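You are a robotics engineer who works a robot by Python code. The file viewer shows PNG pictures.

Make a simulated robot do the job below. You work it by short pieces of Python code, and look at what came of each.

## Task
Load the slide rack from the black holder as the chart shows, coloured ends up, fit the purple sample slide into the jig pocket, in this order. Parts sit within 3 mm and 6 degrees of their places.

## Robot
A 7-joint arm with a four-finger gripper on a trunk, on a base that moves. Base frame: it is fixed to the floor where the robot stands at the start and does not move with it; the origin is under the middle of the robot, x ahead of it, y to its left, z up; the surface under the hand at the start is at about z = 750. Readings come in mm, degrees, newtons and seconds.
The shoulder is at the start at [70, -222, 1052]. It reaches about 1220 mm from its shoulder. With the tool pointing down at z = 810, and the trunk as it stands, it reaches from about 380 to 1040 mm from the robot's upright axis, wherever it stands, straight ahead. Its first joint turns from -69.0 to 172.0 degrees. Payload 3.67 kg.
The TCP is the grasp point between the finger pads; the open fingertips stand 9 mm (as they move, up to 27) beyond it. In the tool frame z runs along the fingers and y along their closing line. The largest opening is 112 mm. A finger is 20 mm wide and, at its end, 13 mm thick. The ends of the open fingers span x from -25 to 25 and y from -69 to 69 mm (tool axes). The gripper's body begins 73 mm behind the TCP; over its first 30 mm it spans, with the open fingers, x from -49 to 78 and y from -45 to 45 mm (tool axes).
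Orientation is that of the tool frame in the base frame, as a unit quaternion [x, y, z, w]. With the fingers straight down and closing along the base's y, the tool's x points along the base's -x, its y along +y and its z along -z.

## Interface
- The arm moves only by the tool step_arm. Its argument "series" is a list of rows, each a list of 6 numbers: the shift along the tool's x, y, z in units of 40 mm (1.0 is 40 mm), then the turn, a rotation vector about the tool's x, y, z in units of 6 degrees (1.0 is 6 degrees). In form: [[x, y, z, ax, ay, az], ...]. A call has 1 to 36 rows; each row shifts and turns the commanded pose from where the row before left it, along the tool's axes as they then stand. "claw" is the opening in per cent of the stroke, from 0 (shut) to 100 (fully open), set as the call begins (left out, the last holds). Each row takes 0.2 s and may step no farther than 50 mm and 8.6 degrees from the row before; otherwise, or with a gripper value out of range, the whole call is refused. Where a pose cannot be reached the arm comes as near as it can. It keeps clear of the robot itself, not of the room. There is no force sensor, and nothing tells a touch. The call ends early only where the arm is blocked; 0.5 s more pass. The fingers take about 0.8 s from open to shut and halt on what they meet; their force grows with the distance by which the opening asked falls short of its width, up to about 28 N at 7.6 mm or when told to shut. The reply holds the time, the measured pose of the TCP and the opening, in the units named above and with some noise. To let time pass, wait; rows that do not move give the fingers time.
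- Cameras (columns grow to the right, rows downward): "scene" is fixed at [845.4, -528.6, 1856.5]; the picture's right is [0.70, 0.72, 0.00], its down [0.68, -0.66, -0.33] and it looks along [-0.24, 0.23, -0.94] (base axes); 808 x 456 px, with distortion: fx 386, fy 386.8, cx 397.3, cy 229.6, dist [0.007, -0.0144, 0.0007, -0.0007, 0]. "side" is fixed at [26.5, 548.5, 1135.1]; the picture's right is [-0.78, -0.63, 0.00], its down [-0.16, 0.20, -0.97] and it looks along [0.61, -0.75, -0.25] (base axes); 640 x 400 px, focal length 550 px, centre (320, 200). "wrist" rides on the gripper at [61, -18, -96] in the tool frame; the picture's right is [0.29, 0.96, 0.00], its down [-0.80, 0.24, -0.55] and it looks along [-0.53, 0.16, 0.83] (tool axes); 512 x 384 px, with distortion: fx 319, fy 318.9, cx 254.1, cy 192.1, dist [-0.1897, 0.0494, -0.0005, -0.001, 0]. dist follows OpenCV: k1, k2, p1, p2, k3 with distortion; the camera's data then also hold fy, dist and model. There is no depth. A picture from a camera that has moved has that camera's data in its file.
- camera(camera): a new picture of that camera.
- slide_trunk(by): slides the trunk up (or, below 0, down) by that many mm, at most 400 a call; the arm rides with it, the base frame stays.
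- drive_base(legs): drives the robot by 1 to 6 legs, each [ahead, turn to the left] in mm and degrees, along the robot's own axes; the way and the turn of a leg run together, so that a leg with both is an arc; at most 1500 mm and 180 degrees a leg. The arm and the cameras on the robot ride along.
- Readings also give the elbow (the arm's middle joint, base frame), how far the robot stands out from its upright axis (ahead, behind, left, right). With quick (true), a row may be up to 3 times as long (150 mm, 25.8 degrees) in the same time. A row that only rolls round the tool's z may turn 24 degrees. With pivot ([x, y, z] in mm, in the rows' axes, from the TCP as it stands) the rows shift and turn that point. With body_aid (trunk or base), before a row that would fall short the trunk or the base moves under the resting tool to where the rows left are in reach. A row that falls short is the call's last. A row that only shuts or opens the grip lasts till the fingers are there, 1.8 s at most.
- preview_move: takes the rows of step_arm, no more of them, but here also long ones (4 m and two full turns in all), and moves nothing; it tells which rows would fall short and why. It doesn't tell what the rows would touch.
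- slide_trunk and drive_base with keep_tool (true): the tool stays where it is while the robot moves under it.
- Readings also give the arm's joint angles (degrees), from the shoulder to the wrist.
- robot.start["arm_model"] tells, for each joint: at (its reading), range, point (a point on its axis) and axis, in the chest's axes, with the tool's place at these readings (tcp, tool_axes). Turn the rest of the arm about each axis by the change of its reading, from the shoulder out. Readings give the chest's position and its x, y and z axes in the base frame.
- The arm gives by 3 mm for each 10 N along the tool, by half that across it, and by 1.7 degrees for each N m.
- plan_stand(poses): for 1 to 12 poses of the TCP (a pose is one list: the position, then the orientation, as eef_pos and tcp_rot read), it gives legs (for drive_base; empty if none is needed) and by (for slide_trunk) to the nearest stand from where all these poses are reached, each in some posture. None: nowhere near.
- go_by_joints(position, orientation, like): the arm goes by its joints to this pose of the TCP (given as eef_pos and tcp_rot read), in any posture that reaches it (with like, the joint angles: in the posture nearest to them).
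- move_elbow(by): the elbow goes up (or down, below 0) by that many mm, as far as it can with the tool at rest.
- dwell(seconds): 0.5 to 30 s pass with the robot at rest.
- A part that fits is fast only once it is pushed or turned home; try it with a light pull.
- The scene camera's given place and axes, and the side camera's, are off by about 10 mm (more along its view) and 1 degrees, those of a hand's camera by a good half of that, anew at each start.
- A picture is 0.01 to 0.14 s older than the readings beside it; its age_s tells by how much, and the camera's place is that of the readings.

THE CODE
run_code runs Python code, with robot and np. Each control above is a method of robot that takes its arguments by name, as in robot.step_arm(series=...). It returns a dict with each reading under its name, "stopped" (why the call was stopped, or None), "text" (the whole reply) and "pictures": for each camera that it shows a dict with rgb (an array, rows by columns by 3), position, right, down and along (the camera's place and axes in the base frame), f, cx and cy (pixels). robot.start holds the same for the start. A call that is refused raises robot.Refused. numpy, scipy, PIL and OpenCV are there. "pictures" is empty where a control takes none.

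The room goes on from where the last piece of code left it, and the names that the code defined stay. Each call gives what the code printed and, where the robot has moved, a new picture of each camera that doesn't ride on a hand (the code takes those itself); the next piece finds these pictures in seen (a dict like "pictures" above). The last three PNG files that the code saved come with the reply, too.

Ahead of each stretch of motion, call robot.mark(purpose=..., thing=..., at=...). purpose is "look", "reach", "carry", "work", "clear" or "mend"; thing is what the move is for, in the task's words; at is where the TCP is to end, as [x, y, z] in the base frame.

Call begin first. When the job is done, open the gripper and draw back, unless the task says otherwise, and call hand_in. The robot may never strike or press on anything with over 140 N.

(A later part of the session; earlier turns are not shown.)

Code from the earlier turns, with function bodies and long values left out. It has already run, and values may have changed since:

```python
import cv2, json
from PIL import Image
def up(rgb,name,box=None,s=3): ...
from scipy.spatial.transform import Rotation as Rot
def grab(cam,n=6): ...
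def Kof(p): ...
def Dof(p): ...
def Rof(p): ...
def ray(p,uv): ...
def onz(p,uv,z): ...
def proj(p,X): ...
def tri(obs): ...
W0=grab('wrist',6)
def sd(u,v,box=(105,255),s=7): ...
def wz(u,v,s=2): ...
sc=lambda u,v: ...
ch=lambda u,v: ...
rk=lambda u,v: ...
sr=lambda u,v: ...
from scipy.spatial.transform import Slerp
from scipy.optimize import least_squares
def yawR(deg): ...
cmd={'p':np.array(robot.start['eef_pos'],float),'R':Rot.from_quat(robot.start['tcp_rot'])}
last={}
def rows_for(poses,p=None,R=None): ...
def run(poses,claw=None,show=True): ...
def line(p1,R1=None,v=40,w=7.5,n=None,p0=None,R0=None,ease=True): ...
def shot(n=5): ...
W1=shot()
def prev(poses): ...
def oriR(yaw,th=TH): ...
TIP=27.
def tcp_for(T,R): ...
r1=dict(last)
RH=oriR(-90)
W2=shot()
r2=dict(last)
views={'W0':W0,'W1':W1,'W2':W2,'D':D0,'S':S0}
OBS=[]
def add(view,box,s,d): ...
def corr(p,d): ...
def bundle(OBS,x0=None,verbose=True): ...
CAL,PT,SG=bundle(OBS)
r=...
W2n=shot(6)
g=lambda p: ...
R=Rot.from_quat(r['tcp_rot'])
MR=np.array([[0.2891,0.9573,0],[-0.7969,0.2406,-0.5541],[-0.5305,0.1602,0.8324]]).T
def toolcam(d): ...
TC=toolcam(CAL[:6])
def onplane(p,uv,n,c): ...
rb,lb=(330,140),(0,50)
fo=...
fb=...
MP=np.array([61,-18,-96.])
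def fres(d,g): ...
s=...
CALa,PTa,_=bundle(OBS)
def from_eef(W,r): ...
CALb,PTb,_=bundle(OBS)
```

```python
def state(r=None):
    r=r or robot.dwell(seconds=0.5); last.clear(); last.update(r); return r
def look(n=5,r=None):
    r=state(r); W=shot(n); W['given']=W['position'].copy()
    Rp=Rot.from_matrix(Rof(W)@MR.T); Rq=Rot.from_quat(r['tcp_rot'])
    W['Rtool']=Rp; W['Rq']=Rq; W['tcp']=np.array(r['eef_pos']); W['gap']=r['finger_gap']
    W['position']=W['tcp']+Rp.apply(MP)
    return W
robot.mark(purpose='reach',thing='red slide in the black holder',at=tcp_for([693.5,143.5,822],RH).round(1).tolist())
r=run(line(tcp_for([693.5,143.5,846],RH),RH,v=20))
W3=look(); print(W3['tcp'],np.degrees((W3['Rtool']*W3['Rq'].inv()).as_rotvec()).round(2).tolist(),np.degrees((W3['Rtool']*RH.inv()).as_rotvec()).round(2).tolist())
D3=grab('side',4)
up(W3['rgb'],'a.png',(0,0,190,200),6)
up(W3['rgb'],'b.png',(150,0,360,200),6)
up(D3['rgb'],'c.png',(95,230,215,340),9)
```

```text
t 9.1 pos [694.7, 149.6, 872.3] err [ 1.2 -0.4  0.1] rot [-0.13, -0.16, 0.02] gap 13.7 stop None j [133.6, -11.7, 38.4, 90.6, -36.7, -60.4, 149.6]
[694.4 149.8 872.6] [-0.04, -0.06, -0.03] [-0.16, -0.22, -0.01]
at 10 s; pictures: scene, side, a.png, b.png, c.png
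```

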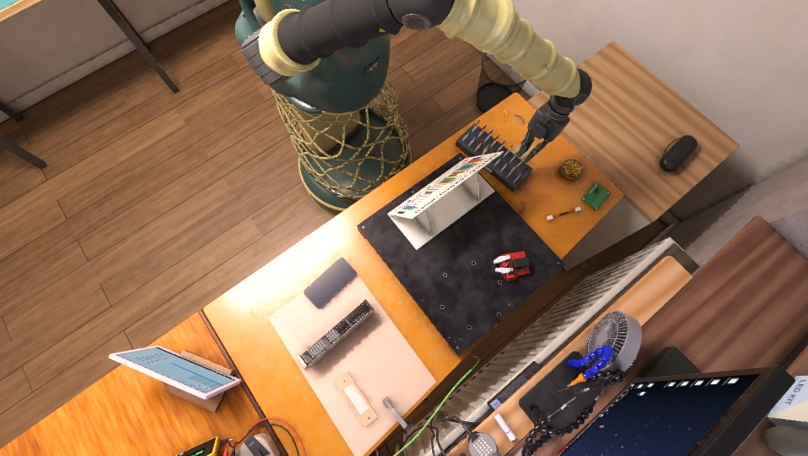

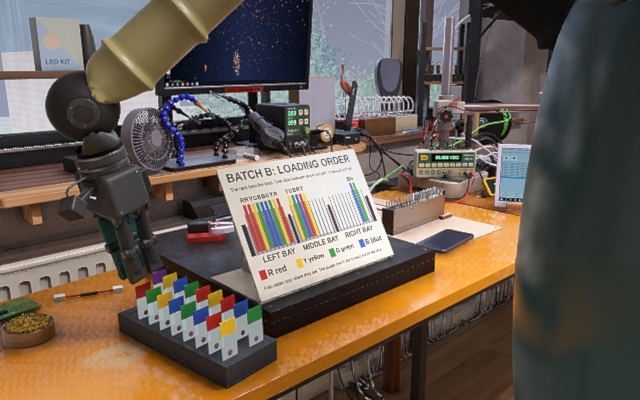

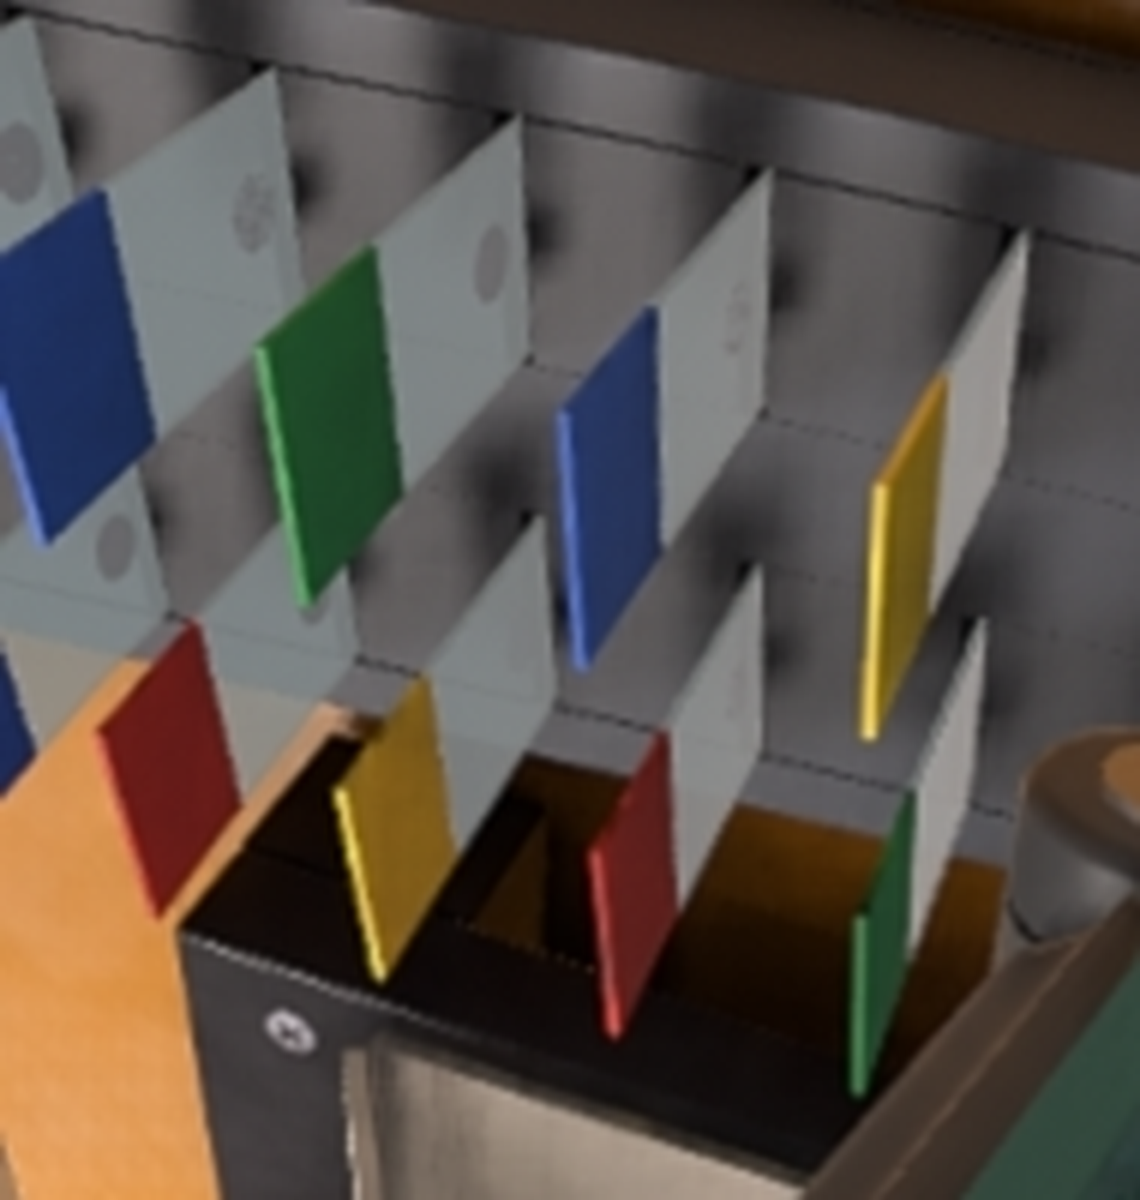

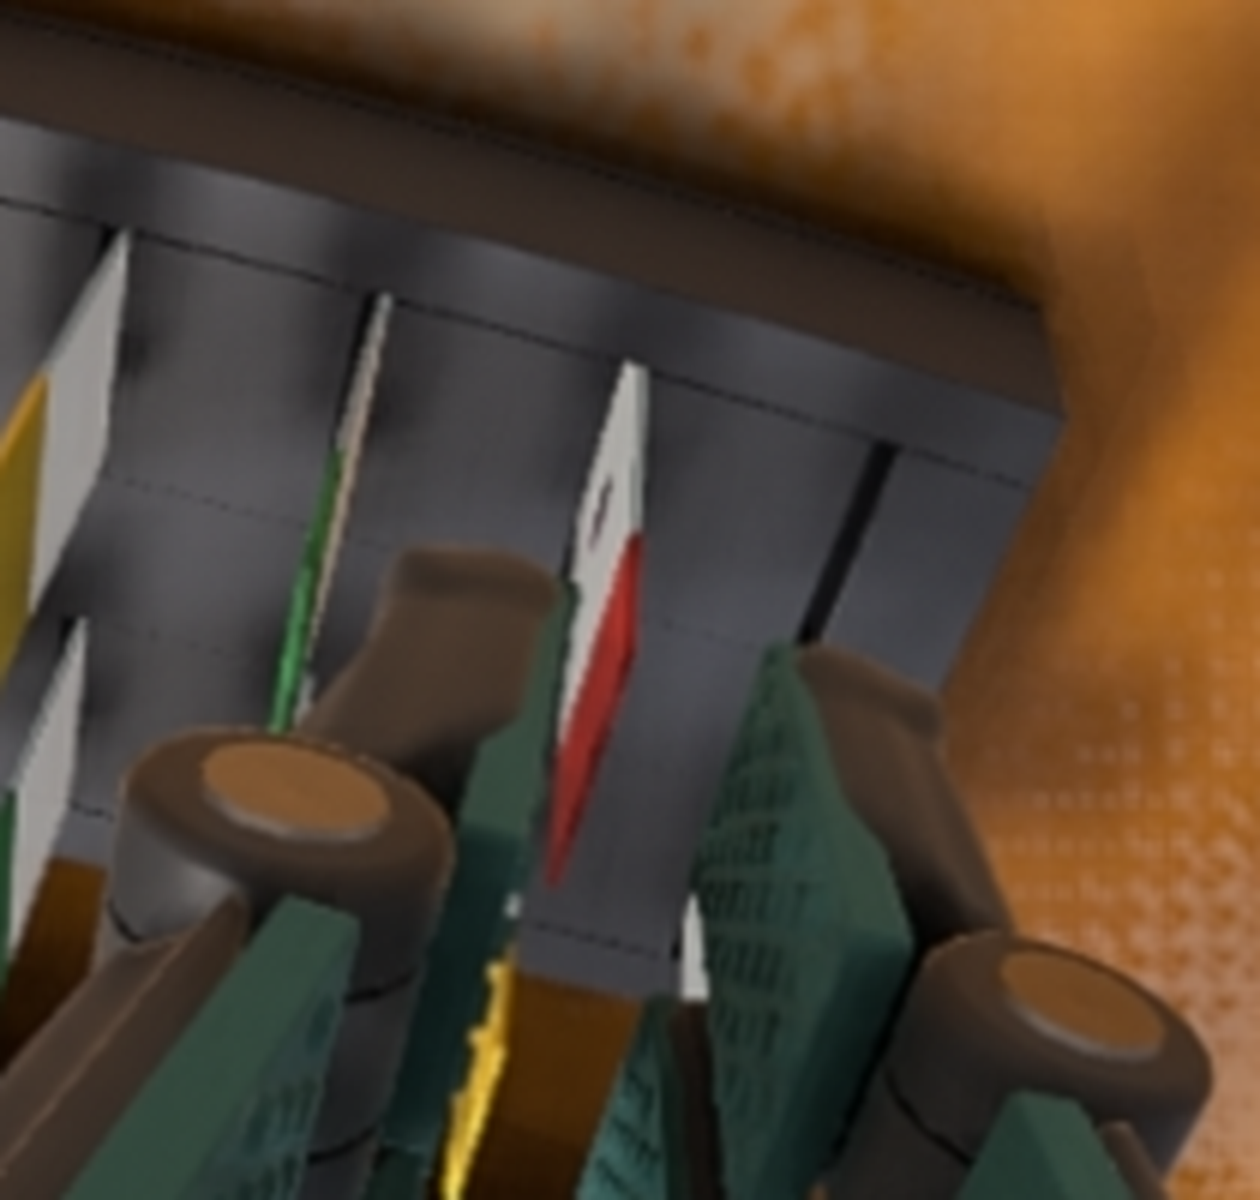

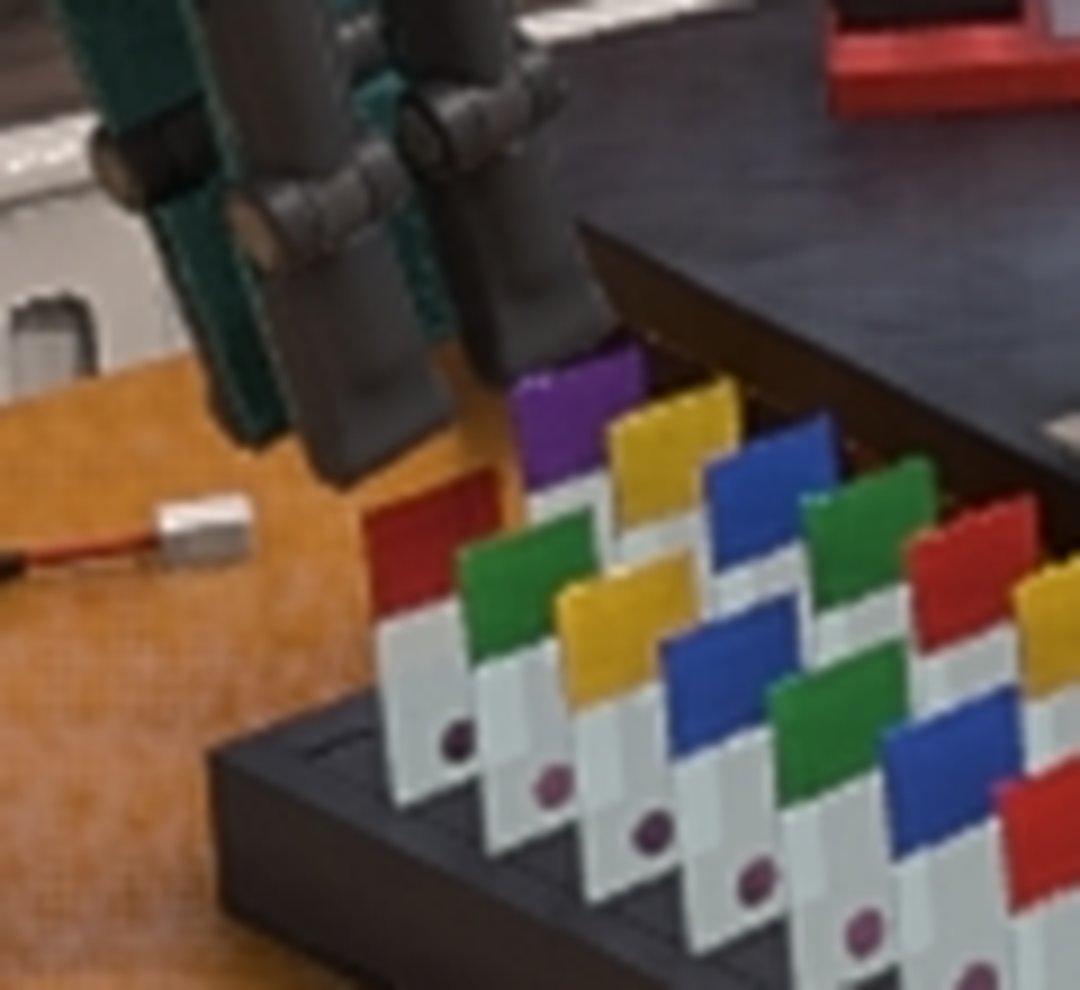

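```python
views['W3']=W3
add('W3',(0,0),6,dict(L2b=(45,543),L3a=(261,349),L3b=(306,605),L4a=(564,411),L4b=(583,669),L5a=(879,485),L5b=(869,739),R2a=(100,733),R2b=(158,917),R3a=(340,792),R3b=(380,981),R4a=(596,851),R4b=(615,1038),R5a=(860,917),R5b=(860,1096),scrNL=(290,1031),PNL=(181,929)))
add('W3',(150,0),6,dict(L7a=(631,650),L7b=(551,884),slota=(888,444),HFL=(1066,417),L6a=(307,567)))
symm=[(sd(828,417,(0,0),2.5),sd(498,328,(0,0),2.5)),(sd(1073,842,(0,0),2.5),sd(204,691,(0,0),2.5))]
symm[0]=(sd(1082,998,(150,0),6),sd(296,789,(150,0),6))
def bundle(OBS,extra=None,verbose=True,fix=None):
    from collections import Counter
    cnt=Counter(k for _,k,_ in OBS); O=[o for o in OBS if cnt[o[1]]>1]
    names=sorted({k for _,k,_ in O}); idx={k:i for i,k in enumerate(names)}
    c0=lambda v: corr(views[v],CAL[0:6] if v[0]=='W' else CAL[6:12] if v[0]=='D' else CAL[12:18])
    X0=np.array([tri([(c0(v),uv) for v,kk,uv in O if kk==k])[0] for k in names])
    byv={v:([idx[k] for vv,k,_ in O if vv==v],np.array([uv for vv,k,uv in O if vv==v])) for v in sorted({o[0] for o in O})}
    wv=[v for v in byv if v[0]=='W']; nw=len(wv); o=18+4+6+6*nw
    def cam(v,x):
        if v[0]=='W':
            i=28+6*wv.index(v); return corr(views[v],x[0:6]+x[i:i+6])
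        return corr(views[v],x[6:12] if v[0]=='D' else x[12:18])
    tops=[k for k in names if k[0] in 'LR' and k[1].isdigit()]
    def f(x):
        X=x[o:].reshape(-1,3);res=[]
        for v,(ii,uv) in byv.items(): res.append(((proj(cam(v,x),X[ii])-uv)/(0.35 if v[0]=='W' else 0.5)).ravel())
        res.append(x[:18]/np.array([4,4,6,.5,.5,.5]+[7,7,12,.8,.8,.8]*2))
        res.append(fres(x[:6],x[18:22])/0.9); res.append([(x[20]-9)/0.7])
        c=toolcam(x[:6])
        for j,(a,b) in enumerate(symm):
            P=x[22+3*j:25+3*j]; res.append((proj(c,P)[0]-a)/0.5); res.append((proj(c,P*[1,-1,1])[0]-b)/0.5)
        res.append((x[28:o].reshape(-1,6)/[.25,.25,.25,.05,.05,.05]).ravel())
        zz=np.array([X[idx[k],2] for k in tops]); res.append((zz-zz.mean())/0.3)
        if extra: res.append(extra({k:X[idx[k]] for k in names}))
        return np.concatenate(res)
    s=least_squares(f,np.r_[CAL,24.4,5,9,-35,25,21,-14,25,30,-70,np.zeros(6*nw),X0.ravel()],loss='soft_l1',f_scale=1.5)
    C=np.linalg.pinv(s.jac.T@s.jac); sg=np.sqrt(np.diag(C))
    X=s.x[o:].reshape(-1,3)
    if verbose:
        print('wrist',np.round(s.x[:6],2).tolist(),'+-',np.round(sg[:6],2).tolist(),toolcam(s.x[:6])['position']);print('side',np.round(s.x[6:12],2).tolist());print('scene',np.round(s.x[12:18],2).tolist());print('fing',s.x[18:28])
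        for v,(ii,uv) in byv.items():
            e=np.linalg.norm(proj(cam(v,s.x),X[ii])-uv,axis=1);print(v,'rms',np.round(np.sqrt((e**2).mean()),2),[(names[i],round(float(a),1)) for i,a in zip(ii,e) if a>1], np.round(s.x[28+6*wv.index(v):34+6*wv.index(v)],2).tolist() if v[0]=='W' else '')
    return s.x[:18],{k:X[idx[k]] for k in names},{k:sg[o+3*idx[k]:o+3+3*idx[k]] for k in names}
CAL=CALb
CAL,PT,SG=bundle(OBS)
for k in PT: print(k,PT[k],SG[k])
TC=toolcam(CAL[:6])
for nm,uv in dict(Rtip=sd(776,644,(150,0),6),Ltip=sd(574,584,(150,0),6)).items(): print(nm,onplane(TC,uv,[1,0,0],24.4))
```

```text
wrist [4.6, 3.76, -6.96, 0.09, -0.79, 0.29] +- [0.33, 0.46, 0.64, 0.09, 0.11, 0.08] [  63.   -13.8 -103.9]
side [-6.17, -6.21, -1.88, 0.26, -0.12, -0.06]
scene [-10.62, 3.4, 10.94, 0.09, 0.27, 1.52]
fing [ 24.6   5.    8.8 -35.8  25.6  19.7 -21.5  25.5  27.9 -76.5]
D rms 0.39 [] 
S rms 0.43 [('plugB', 1.2)] 
W0 rms 0.4 [] [-0.04, 0.01, 0.08, -0.01, 0.0, 0.01]
W1 rms 0.3 [] [-0.2, -0.05, 0.1, 0.01, -0.04, -0.02]
W2 rms 0.18 [] [-0.09, 0.17, -0.27, -0.02, -0.02, -0.01]
W3 rms 0.21 [] [0.15, -0.16, -0.03, 0.01, 0.01, -0.0]
HFL [732.  164.  778.5] [0.4 0.4 1.1]
HNR [495.4  74.  779.6] [1.3 1.3 1.3]
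L0a [513.8 153.7 828.7] [1.2 1.  0.8]
L1a [539.6 154.3 828.6] [1.2 1.  0.8]
L1b [538.4 130.4 828.6] [0.5 0.5 0.8]
L2a [564.2 154.9 828.8] [0.4 0.4 0.8]
L2b [564.3 130.5 828.5] [0.5 0.4 0.8]
L3a [590.  154.9 828.7] [0.4 0.3 0.8]
L3b [590.  130.1 828.5] [0.3 0.4 0.8]
L4a [615.9 155.2 828.8] [0.3 0.3 0.8]
L4b [615.9 130.  828.3] [0.3 0.3 0.8]
L5a [641.7 155.2 828.9] [0.3 0.3 0.8]
L5b [641.9 130.1 828.7] [0.3 0.3 0.8]
L6a [667.6 155.1 828.8] [0.3 0.3 0.8]
L6b [667.8 130.3 828.6] [0.3 0.3 0.8]
L7a [693.6 155.2 828.5] [0.3 0.3 0.8]
L7b [693.5 130.2 828.6] [0.3 0.4 0.8]
PNL [536.3  42.8 793.8] [0.7 0.7 1. ]
R1a [538.6 109.3 828.8] [0.5 0.5 0.8]
R1b [538.4  84.7 828.6] [0.6 0.6 0.8]
R2a [564.3 109.4 828.7] [0.5 0.4 0.8]
R2b [564.4  84.9 828.6] [0.5 0.5 0.8]
R3a [590.  109.5 828.9] [0.4 0.4 0.8]
R3b [589.9  84.2 828.8] [0.3 0.4 0.8]
R4a [616.  109.7 829. ] [0.3 0.3 0.8]
R4b [616.   84.4 828.8] [0.3 0.4 0.8]
R5a [641.7 109.3 828.8] [0.3 0.3 0.8]
R5b [641.9  84.4 828.7] [0.3 0.4 0.8]
R6a [667.7 109.5 828.8] [0.5 0.4 0.8]
R6b [667.7  84.5 828.8] [0.5 0.5 0.8]
R7a [693.6 109.4 828.8] [0.4 0.4 0.8]
R7b [693.5  84.7 828.7] [0.5 0.5 0.8]
R8a [719.4 109.6 828.8] [0.5 0.5 0.8]
R8b [719.1  84.7 828.7] [0.4 0.4 0.8]
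chBL [562.5  34.8 800.7] [0.5 0.6 1. ]
chBR [ 519.7 -259.9  799.7] [1.9 2.1 1.8]
chTL [665.8  19.7 981. ] [1.5 1.4 1.2]
chTR [ 625.7 -274.6  979.7] [2.  2.3 1.8]
matNR [ 488.1 -700.2  751.6] [3.1 3.8 3.3]
pcb1 [900.  275.4 756.7] [5.7 2.8 6.4]
pcb2 [899.8 204.7 760. ] [4.4 1.3 4.9]
pcb3 [945.  206.7 757.5] [5.  1.4 5. ]
pcb4 [945.4 277.  755.6] [6.5 2.8 6.4]
plugA [909.2 166.  755.6] [1.3 0.7 1.6]
plugB [868.4  84.2 753.6] [1.  0.8 1.4]
rkFL [ 687.9 -480.4  810.9] [2.3 2.8 2.6]
rkNL [ 655.  -477.   812.4] [2.3 2.8 2.6]
scrFL [965.6 -29.2 794.5] [1.5 1.5 1.5]
scrNL [550.2  28.9 794.9] [0.6 0.6 1. ]
scrNR [ 497.8 -336.8  794. ] [2.1 2.3 2.1]
slota [716.2 155.9 779.7] [0.4 0.5 1.2]
slotb [716.4 129.1 778.7] [0.4 0.5 1.2]
Rtip [[24.4  7.  25.1]]
Ltip [[24.4 -7.6 25.7]]
at 10 s; pictures: none, as the robot has not moved
```

```python
C3=corr(W3,CAL[:6])
print(onz(C3,[sd(635,365,(150,0),6),sd(384,297,(150,0),6),sd(123,232,(150,0),6),sd(877,441,(150,0),6),sd(899,446,(150,0),6),sd(799,640,(150,0),6),sd(821,642,(150,0),6)],779.3))
def slotT(row,i): return np.array([509.6+25.85*i, (142.6 if row=='L' else 97.0)-0.4, 820.8])
T=slotT('L',7)
r=run(line(tcp_for(T-[0.5,0,0],RH),RH,v=12))
W4=look(); print(W4['tcp']-tcp_for(T,RH))
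up(W4['rgb'],'b.png',(150,0,360,200),6)
up(grab('side',4)['rgb'],'c.png',(95,230,215,340),9)
```

```text
[[690.  155.7 779.3]
 [664.9 155.5 779.3]
 [639.  155.3 779.3]
 [715.1 155.4 779.3]
 [717.4 155.6 779.3]
 [715.3 130.9 779.3]
 [717.6 131.5 779.3]]
t 10.7 pos [688.9, 149.2, 844.7] err [-1.2  0.5 -2.3] rot [-0.13, -0.16, 0.02] gap 13.7 stop None j [132.2, -12.2, 37.8, 91.6, -37.8, -58.3, 151.0]
[-1.6  0.5 -2.3]
at 11 s; pictures: scene, side, b.png, c.png
```

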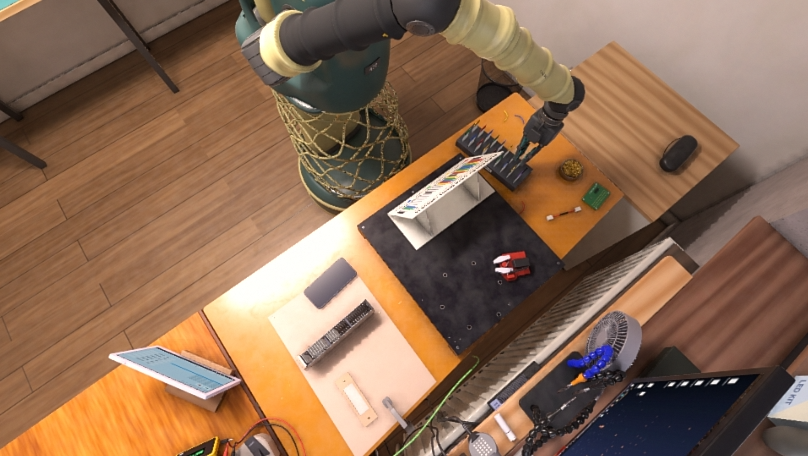

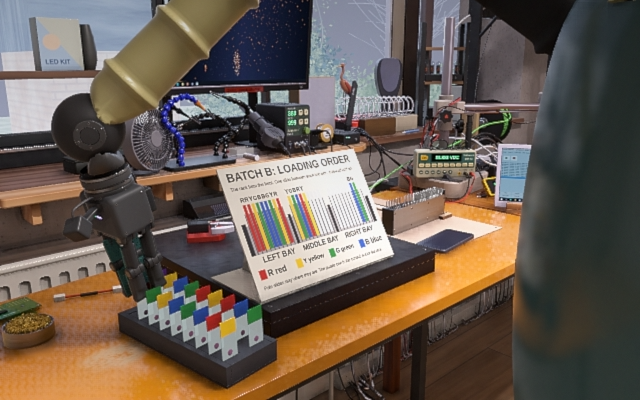

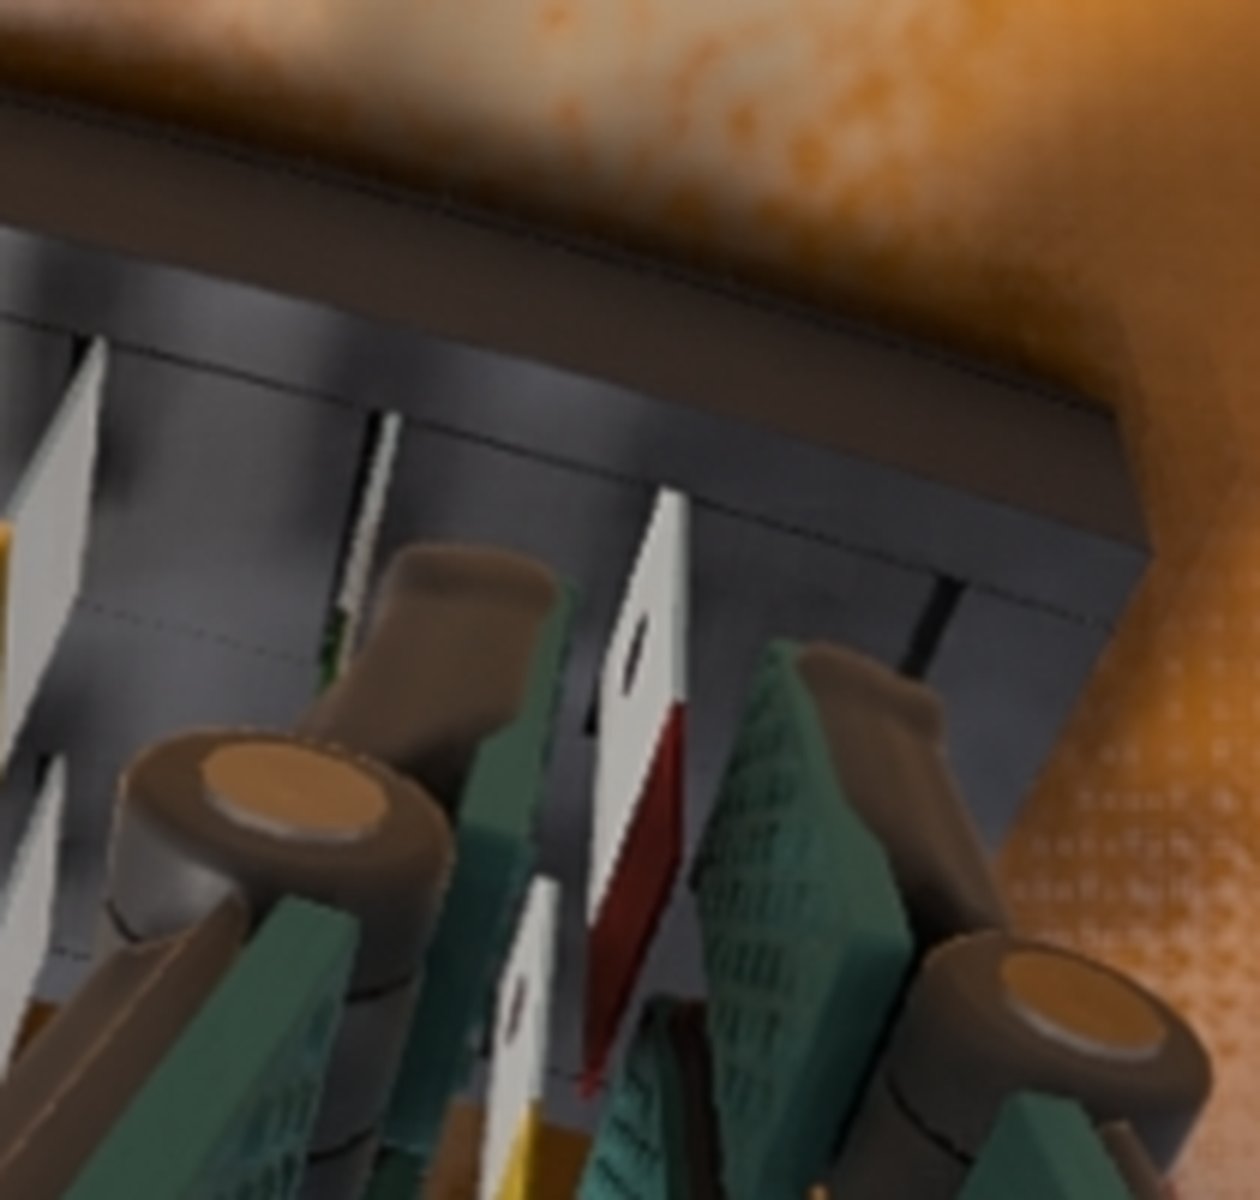

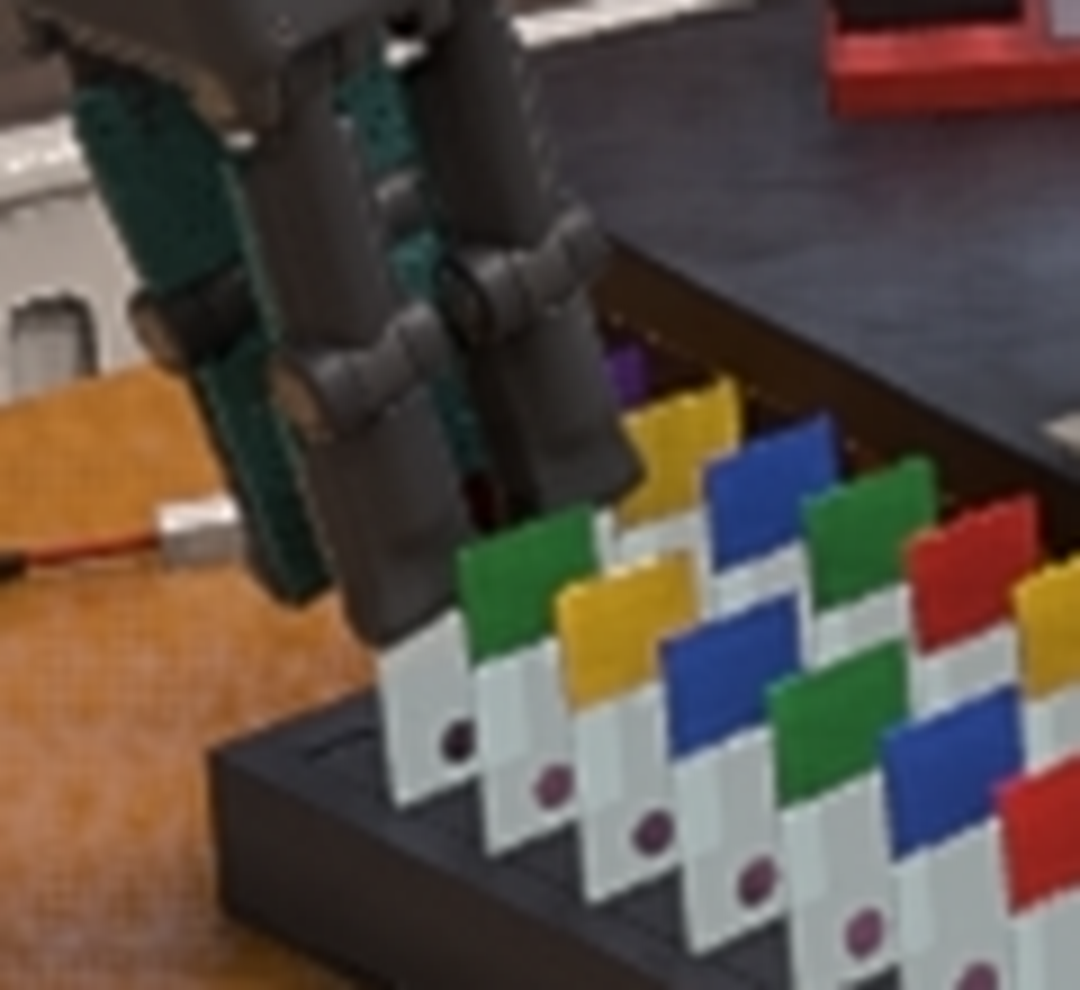

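```python
def over(C,pts,name,box,s,lines=None,rgb=None):
    im=Image.fromarray(C['rgb'] if rgb is None else rgb).crop(box); im=np.array(im.resize((int(im.width*s),int(im.height*s)),Image.LANCZOS))
    tp=lambda X:[tuple(int(round(a)) for a in (uv-np.array(box[:2])+.5)*s-.5) for uv in proj(C,X)]
    if pts is not None and len(pts):
        for u in tp(pts): cv2.circle(im,u,3,(255,0,255),-1)
    for L in (lines or []):
        a=tp(np.linspace(L[0],L[1],6))
        for i in range(5): cv2.line(im,a[i],a[i+1],(0,255,255),1,cv2.LINE_AA)
    Image.fromarray(im).save(name)
C4=corr(W4,CAL[:6])
over(C4,np.array(list(PT.values())),'a.png',(0,0,360,200),3.7)
for W in (W3,W4): print(W['tcp'],W['given']-W['position'])
print(last['text'])
```

```text
[694.4 149.8 872.6] [ 0.5 -0.  -1.8]
[689.  149.2 844.7] [ 0.7 -1.5  0.7]
clock: 11.2
eef_pos: [689.0, 149.2, 844.7]
tcp_rot: [0.702, 0.702, -0.086, 0.088]
finger_gap: 13.7
joint angles: [132.3, -12.2, 37.8, 91.6, -37.8, -58.3, 150.9]
elbow: [460.1, -88.7, 1368.3]
trunk travel left (down, up): [-500.0, 340.0]
robot x, y, heading: [-2.4, -0.3, -0.2]
stands out: [752.0, 280.0, 300.0, 301.0]
chest position: [-0.9, -0.8, 1051.6]
chest axes: [[1.0, 0.0, -0.0002], [0.0, 1.0, 0.0001], [0.0002, -0.0001, 1.0]]
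at 11 s; pictures: a.png
```

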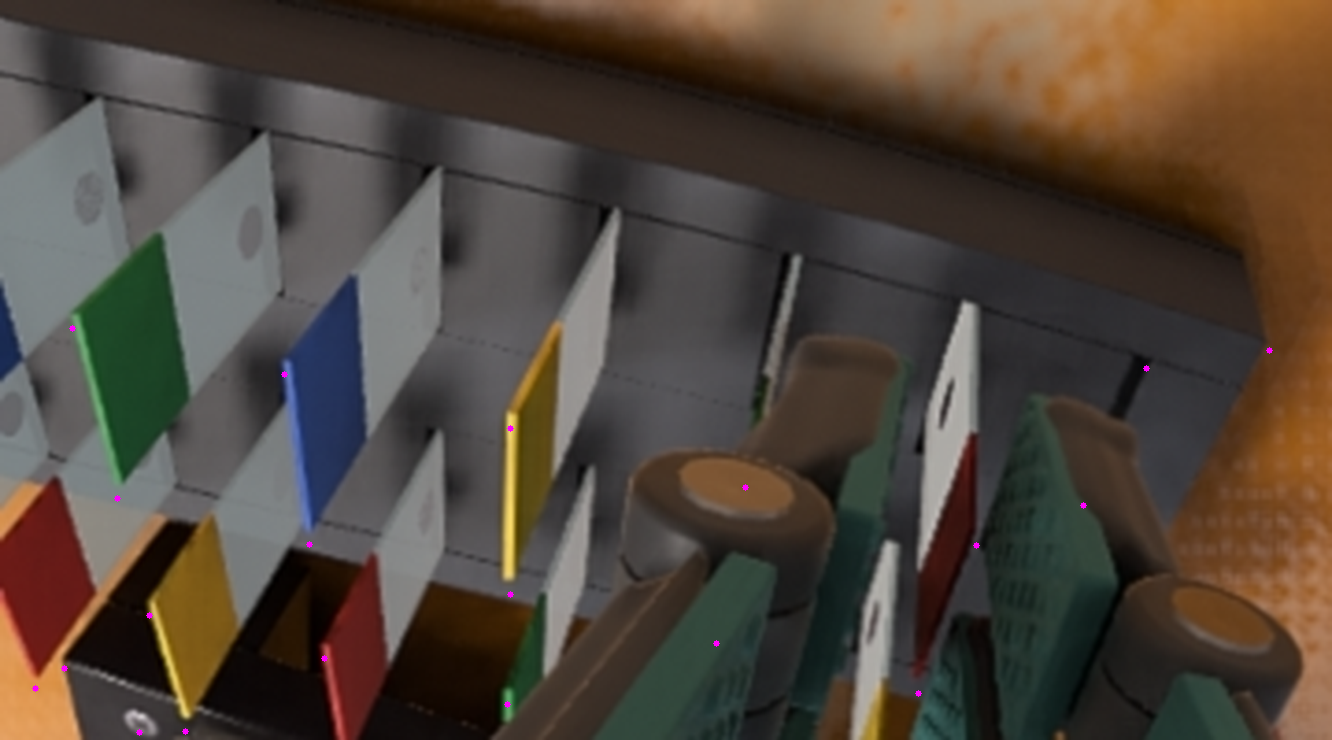

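```python
views['W4']=W4
add('W4',(0,0),3.7,dict(L3a=(75,317),L3b=(121,482),L4a=(288,361),L4b=(311,529),L5a=(511,413),L5b=(510,578),R2b=(37,677),R3a=(152,602),R3b=(187,716),R4a=(326,646),R5a=(508,691),scrNL=(141,721),PNL=(67,657)))
add('W4',(150,0),6,dict(HFL=(1153,552),slota=(952,579)))
cmdpos={'W0':np.array(robot.start['eef_pos']),'W1':np.array([660,120,975.]),'W2':tcp_for([694,138,885],RH),'W3':tcp_for([693.5,143.5,846],RH),'W4':cmd['p'].copy()}
eefs={'W0':np.array(robot.start['eef_pos']),'W1':np.array(r1['eef_pos']),'W2':np.array(r2['eef_pos']),'W3':W3['tcp'],'W4':W4['tcp']}
givens={'W0':W0['position'],'W1':W1['position'],'W2':W2['position'],'W3':W3['given'],'W4':W4['given']}
import inspect
VS=[1.0,0.06]
def bundle(OBS,extra=None,verbose=True):
    from collections import Counter
    global VOFF
    cnt=Counter(k for _,k,_ in OBS); O=[o for o in OBS if cnt[o[1]]>1]
    names=sorted({k for _,k,_ in O}); idx={k:i for i,k in enumerate(names)}
    c0=lambda v: corr(views[v],CAL[0:6] if v[0]=='W' else CAL[6:12] if v[0]=='D' else CAL[12:18])
    X0=np.array([tri([(c0(v),uv) for v,kk,uv in O if kk==k])[0] for k in names])
    byv={v:([idx[k] for vv,k,_ in O if vv==v],np.array([uv for vv,k,uv in O if vv==v])) for v in sorted({o[0] for o in O})}
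    wv=[v for v in byv if v[0]=='W']; nw=len(wv); o=18+4+6+6*nw
    def cam(v,x):
        if v[0]=='W':
            i=28+6*wv.index(v); q=corr(views[v],x[0:6]+np.r_[0,0,0,x[i+3:i+6]]); q['position']=q['position']+x[i:i+3]; return q
        return corr(views[v],x[6:12] if v[0]=='D' else x[12:18])
    tops=[k for k in names if k[0] in 'LR' and k[1].isdigit()]
    def f(x):
        X=x[o:].reshape(-1,3);res=[]
        for v,(ii,uv) in byv.items(): res.append(((proj(cam(v,x),X[ii])-uv)/(0.3 if v[0]=='W' else 0.5)).ravel())
        res.append(x[:18]/np.array([4,4,6,.5,.5,.5]+[7,7,12,.8,.8,.8]*2))
        res.append(fres(x[:6],x[18:22])/0.9); res.append([(x[20]-9)/0.7])
        c=toolcam(x[:6])
        for j,(a,b) in enumerate(symm):
            P=x[22+3*j:25+3*j]; res.append((proj(c,P)[0]-a)/0.5); res.append((proj(c,P*[1,-1,1])[0]-b)/0.5)
        res.append((x[28:o].reshape(-1,6)/([VS[0]]*3+[VS[1]]*3)).ravel())
        zz=np.array([X[idx[k],2] for k in tops]); res.append((zz-zz.mean())/0.3)
        if extra: res.append(extra({k:X[idx[k]] for k in names}))
        return np.concatenate(res)
    s=least_squares(f,np.r_[CAL,24.4,5,9,-35,25,21,-14,25,30,-70,np.zeros(6*nw),X0.ravel()],loss='soft_l1',f_scale=1.5)
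    C=np.linalg.pinv(s.jac.T@s.jac); sg=np.sqrt(np.diag(C))
    X=s.x[o:].reshape(-1,3)
    VOFF={v:s.x[28+6*i:34+6*i] for i,v in enumerate(wv)}
    global CAMS; CAMS={v:cam(v,s.x) for v in byv}
    if verbose:
        print('wrist',np.round(s.x[:6],2).tolist(),'+-',np.round(sg[:6],2).tolist(),toolcam(s.x[:6])['position']);print('side',np.round(s.x[6:12],2).tolist());print('scene',np.round(s.x[12:18],2).tolist());print('fing',s.x[18:28])
        for v,(ii,uv) in byv.items():
            e=np.linalg.norm(proj(cam(v,s.x),X[ii])-uv,axis=1);print(v,'rms',np.round(np.sqrt((e**2).mean()),2),[(names[i],round(float(a),1)) for i,a in zip(ii,e) if a>1], np.round(VOFF[v],2).tolist() if v[0]=='W' else '')
    return s.x[:18],{k:X[idx[k]] for k in names},{k:sg[o+3*idx[k]:o+3+3*idx[k]] for k in names}
CAL,PT,SG=bundle(OBS)
for v in cmdpos:
    R=Rot.from_matrix(Rof(views[v])@MR.T); true=eefs[v]+VOFF[v][:3]
    print(v,'true-cmd',true-cmdpos[v],'true-eef',true-eefs[v],'true-given',true-(givens[v]-R.apply(MP)))
for k in ('L7a','L7b','L2a','L2b','R2a','R8a','slota'):print(k,PT[k],SG[k])
```

```text
wrist [4.31, 3.49, -6.76, 0.03, -0.66, 0.26] +- [0.38, 0.47, 0.66, 0.1, 0.14, 0.08] [  63.   -14.1 -103.6]
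side [-4.52, -5.6, -2.13, 0.25, -0.22, -0.05]
scene [-10.82, 3.64, 9.82, 0.03, 0.28, 1.4]
fing [ 24.6   5.    9.  -35.5  25.4  19.8 -20.7  25.1  28.2 -75.9]
D rms 0.39 [] 
S rms 0.45 [('plugB', 1.3)] 
W0 rms 0.4 [] [-0.1, -0.53, -0.42, -0.02, 0.0, 0.02]
W1 rms 0.3 [] [-0.38, -0.38, -0.56, 0.01, -0.02, -0.02]
W2 rms 0.19 [] [-0.18, 0.41, 0.2, 0.01, -0.01, 0.01]
W3 rms 0.22 [] [0.1, 0.56, -0.39, 0.02, 0.01, -0.0]
W4 rms 0.26 [] [0.58, 0.05, 1.59, -0.04, -0.0, -0.03]
W0 true-cmd [-0.1 -0.5 -0.4] true-eef [-0.1 -0.5 -0.4] true-given [-1.8  0.5  2.2]
W1 true-cmd [-0.9 -0.5 -1. ] true-eef [-0.4 -0.4 -0.6] true-given [-2.2  0.5  1.5]
W2 true-cmd [-0.2  0.3  0.3] true-eef [-0.2  0.4  0.2] true-given [ 0.  -0.6  1.7]
W3 true-cmd [1.  0.3 0. ] true-eef [ 0.1  0.6 -0.4] true-given [-0.4  0.6  1.4]
W4 true-cmd [-0.5  0.5 -0.7] true-eef [0.6 0.  1.6] true-given [-0.1  1.6  0.9]
L7a [693.6 155.3 827.6] [0.6 0.6 1.2]
L7b [693.6 130.2 827.8] [0.6 0.6 1.2]
L2a [564.1 154.8 827.9] [0.6 0.6 1.2]
L2b [564.2 130.4 827.7] [0.7 0.7 1.2]
R2a [564.2 109.2 827.8] [0.7 0.7 1.2]
R8a [719.5 109.7 827.9] [0.7 0.7 1.2]
slota [716.3 156.  778.7] [0.6 0.7 1.5]
at 11 s; pictures: none, as the robot has not moved
```

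```python
r=run([(cmd['p']+[0.9,0,0],RH),(cmd['p']+[0.9,0,0],RH)],claw=0)
W5=look(); print(W5['tcp'],W5['gap'],W5['given']-W5['Rtool'].apply(MP),cmd['p'])
up(W5['rgb'],'b.png',(150,0,360,200),6)
up(grab('side',4)['rgb'],'c.png',(95,230,215,340),9)
```

```text
t 11.9 pos [690.1, 148.8, 846.0] err [-0.9  0.1 -1. ] rot [-0.13, -0.16, 0.02] gap 1.1 stop None j [132.2, -12.2, 37.8, 91.3, -37.7, -58.4, 150.7]
[690.2 148.9 846. ] 1.1 [690.1 148.9 845.4] [691.  148.7 847. ]
at 12 s; pictures: scene, side, b.png, c.png
```

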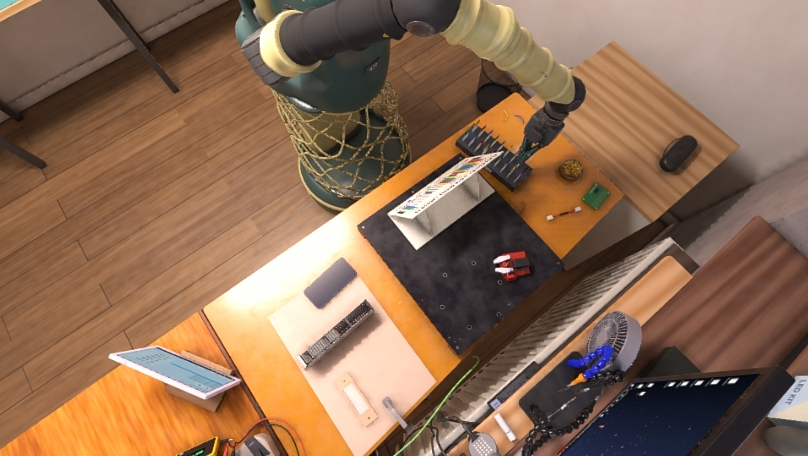

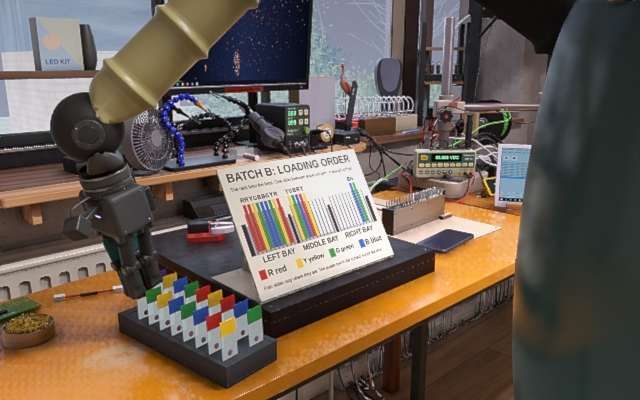

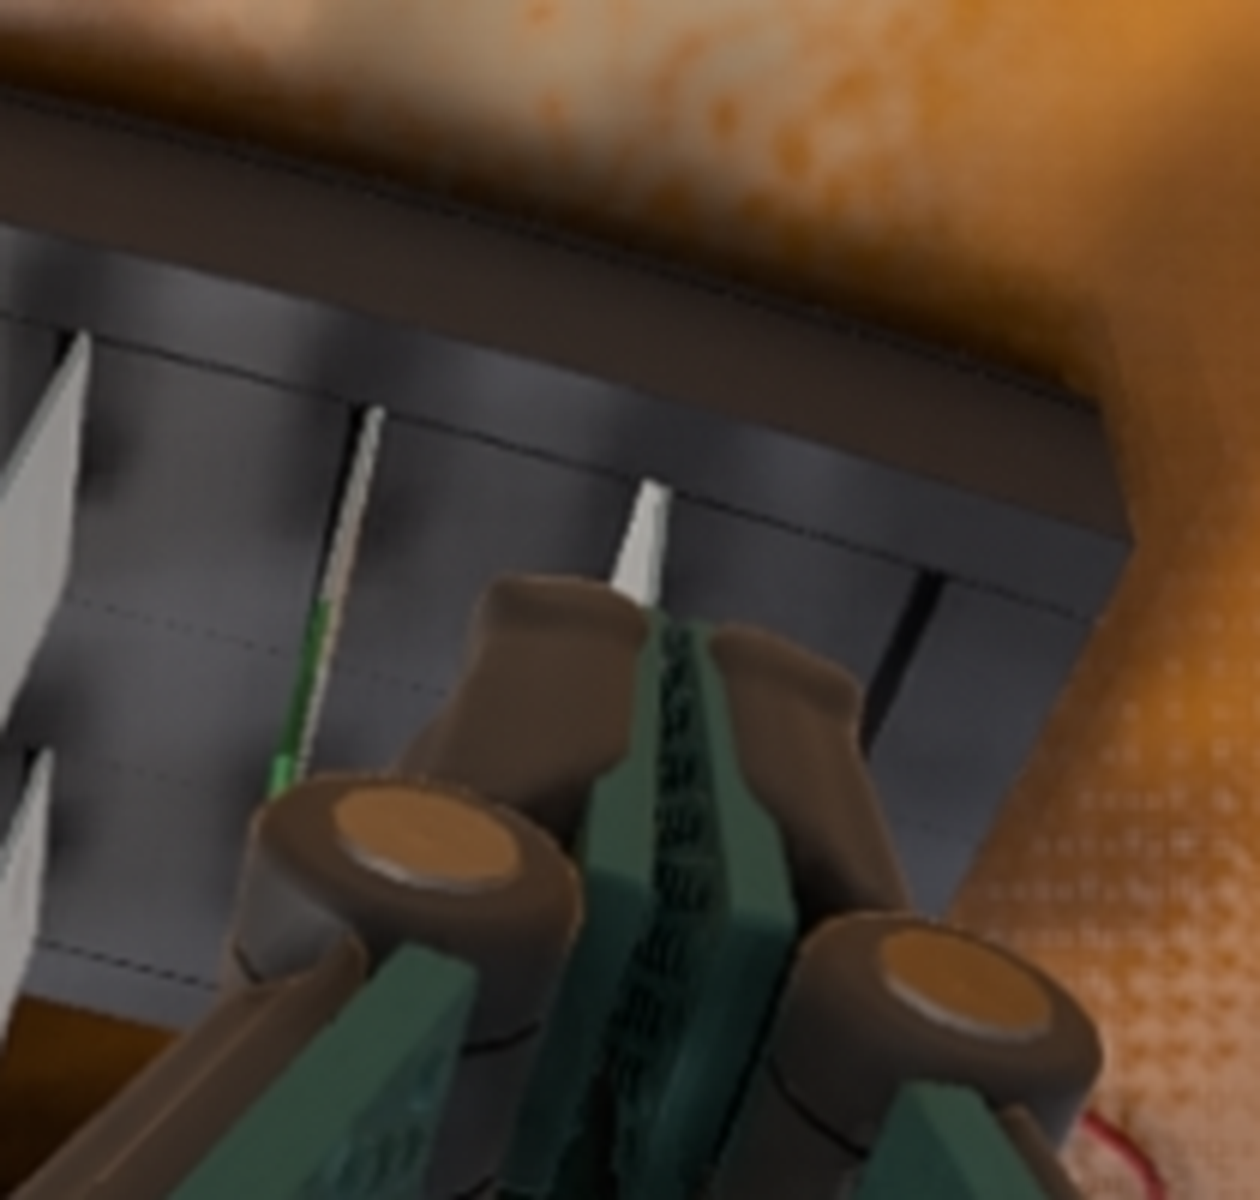

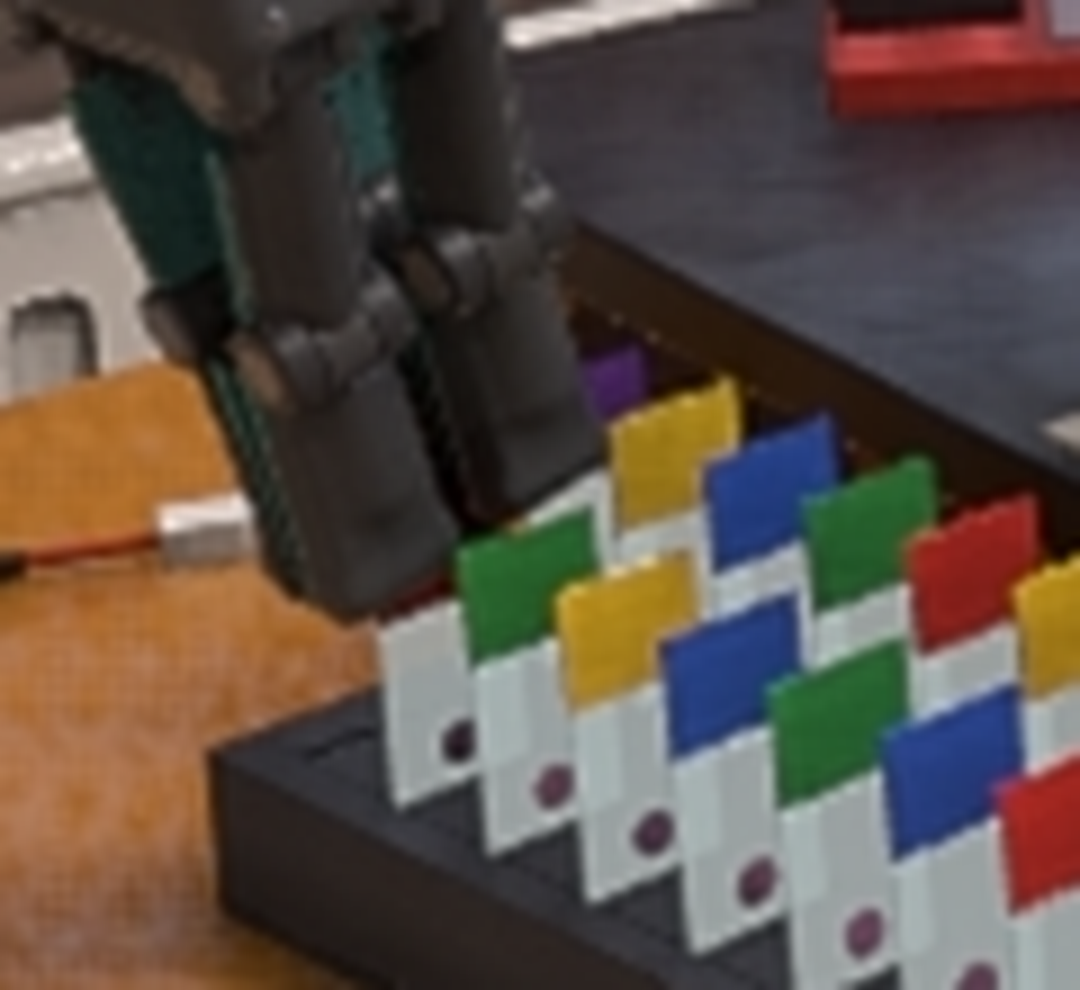

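```python
def rounded(pts,rad):
    pts=[np.array(p,float) for p in pts]; out=[pts[0]]
    for i in range(1,len(pts)-1):
        a,b,c=pts[i-1:i+2]; ri=rad[i-1] if hasattr(rad,'__len__') else rad
        ra,rc=(ri if hasattr(ri,'__len__') else (ri,ri))
        la,lc=np.linalg.norm(a-b),np.linalg.norm(c-b)
        p0=b+(a-b)/la*min(ra,la*(0.999 if i==1 else 0.5)); p2=b+(c-b)/lc*min(rc,lc*(0.999 if i==len(pts)-2 else 0.5))
        for t in np.linspace(0,1,25): out.append((1-t)**2*p0+2*t*(1-t)*b+t*t*p2)
    out.append(pts[-1]); out=np.array(out)
    keep=np.r_[True,np.linalg.norm(np.diff(out,axis=0),axis=1)>1e-6]; return out[keep]
def curT(): return cmd['p']+cmd['R'].apply([0,0,TIP])
def flow(pts,R1,rad=60,turn=(0,0),vmax=46,acc=8,v0=5,v1=4,R0=None,T0=None):
    """tip-centre path; the turn runs from turn[0] mm after the start to turn[1] mm before the end"""
    R0=cmd['R'] if R0 is None else R0; T0=curT() if T0 is None else T0
    P=rounded([T0]+list(pts),rad); s=np.r_[0,np.cumsum(np.linalg.norm(np.diff(P,axis=0),axis=1))]; L=s[-1]
    sl=Slerp([0,1],Rot.concatenate([R0,R1])); ang=np.degrees((R0.inv()*R1).magnitude())
    ss=np.linspace(0,L,2000); u=np.clip((ss-turn[0])/max(L-turn[0]-turn[1],1e-6),0,1); u=0.3*u+0.7*(3*u*u-2*u**3)
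    v=np.minimum(vmax,np.minimum(np.sqrt(v0**2+2*acc*ss),np.sqrt(v1**2+2*acc*(L-ss))))
    v=np.minimum(v,7.8/np.maximum(np.gradient(u,ss)*ang,1e-9))
    t=np.r_[0,np.cumsum(np.diff(ss)/(0.5*(v[1:]+v[:-1])))]; n=int(np.ceil(t[-1]))
    si=np.interp(np.arange(1,n+1)/n*t[-1],t,ss); out=[]
    for x in si:
        R=sl(float(np.clip(np.interp(x,ss,u),0,1))); T=np.array([np.interp(x,s,P[:,k]) for k in range(3)]); out.append((tcp_for(T,R),R))
    return out
# simple clearance check against the chart
chart=np.array([PT['chBL']*(1-a)*(1-b)+PT['chBR']*a*(1-b)+PT['chTL']*(1-a)*b+PT['chTR']*a*b for a in np.linspace(0,1,40) for b in np.linspace(0,1,30)])
gus=np.array([(PT['chBL']*(1-a)+PT['chBR']*a)*(1-b)+(PT['chTL']*(1-a)+PT['chTR']*a)*b-np.array([0,0,180*b*c]) for a in np.linspace(0.1,0.9,9) for b in np.linspace(0,1,12) for c in np.linspace(0,1,12)])
from scipy.spatial import cKDTree
ktree=cKDTree(np.r_[chart,gus])
def boxpts(x,y,z,n=5): return np.array([[a,b,c] for a in np.linspace(*x,n) for b in np.linspace(*y,n) for c in np.linspace(*z,n)])
HAND=np.r_[boxpts((-25,25),(-20,20),(-10,27)),boxpts((-27,27),(-38,38),(-73,-10)),boxpts((-49,85),(-45,45),(-125,-73),7),boxpts((-50,50),(-50,50),(-260,-125))]
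SL=np.array([[17*b+12.5*a,0,20+73*b-3*a] for a in (-1,0,1) for b in (0,.5,1)])
def clear(poses,slide=True):
    H=np.r_[HAND,SL] if slide else HAND
    return min(ktree.query(p+R.apply(H))[0].min() for p,R in poses)
RYAW=-3
RR=oriR(RYAW)
T0=curT()
ps=flow([T0+[0,0,125],[770,50,955],[750,-200,970],[672,-455,975]],RR,rad=[45,70,120],turn=(85,30))
print(len(ps),clear(ps)); prev(ps)
robot.mark(purpose='carry',thing='red slide to the rack, left bay slot 1',at=tcp_for([671,-490,840],RR).round(1).tolist())
if clear(ps)>25:
    r=run(ps)
    W6=look(); print(W6['tcp'],W6['gap'],W6['given']-W6['Rtool'].apply(MP),cmd['p'])
    up(W6['rgb'],'a.png',s=2.5); up(W6['rgb'],'b.png',(60,0,320,140),5.5)
```

```text
22 52.66604718500595
every row is in reach
t 17.3 pos [668.1, -455.7, 1002.8] err [ 2.6 -1.   1.6] rot [0.01, 0.2, 0.11] gap 1.1 stop None j [159.5, 61.9, 23.6, 113.1, -74.0, -69.4, 36.9]
[ 668.  -456.  1002.6] 1.1 [ 668.5 -456.5 1001.9] [ 665.5 -454.7 1001.2]
at 18 s; pictures: scene, side, a.png, b.png
```

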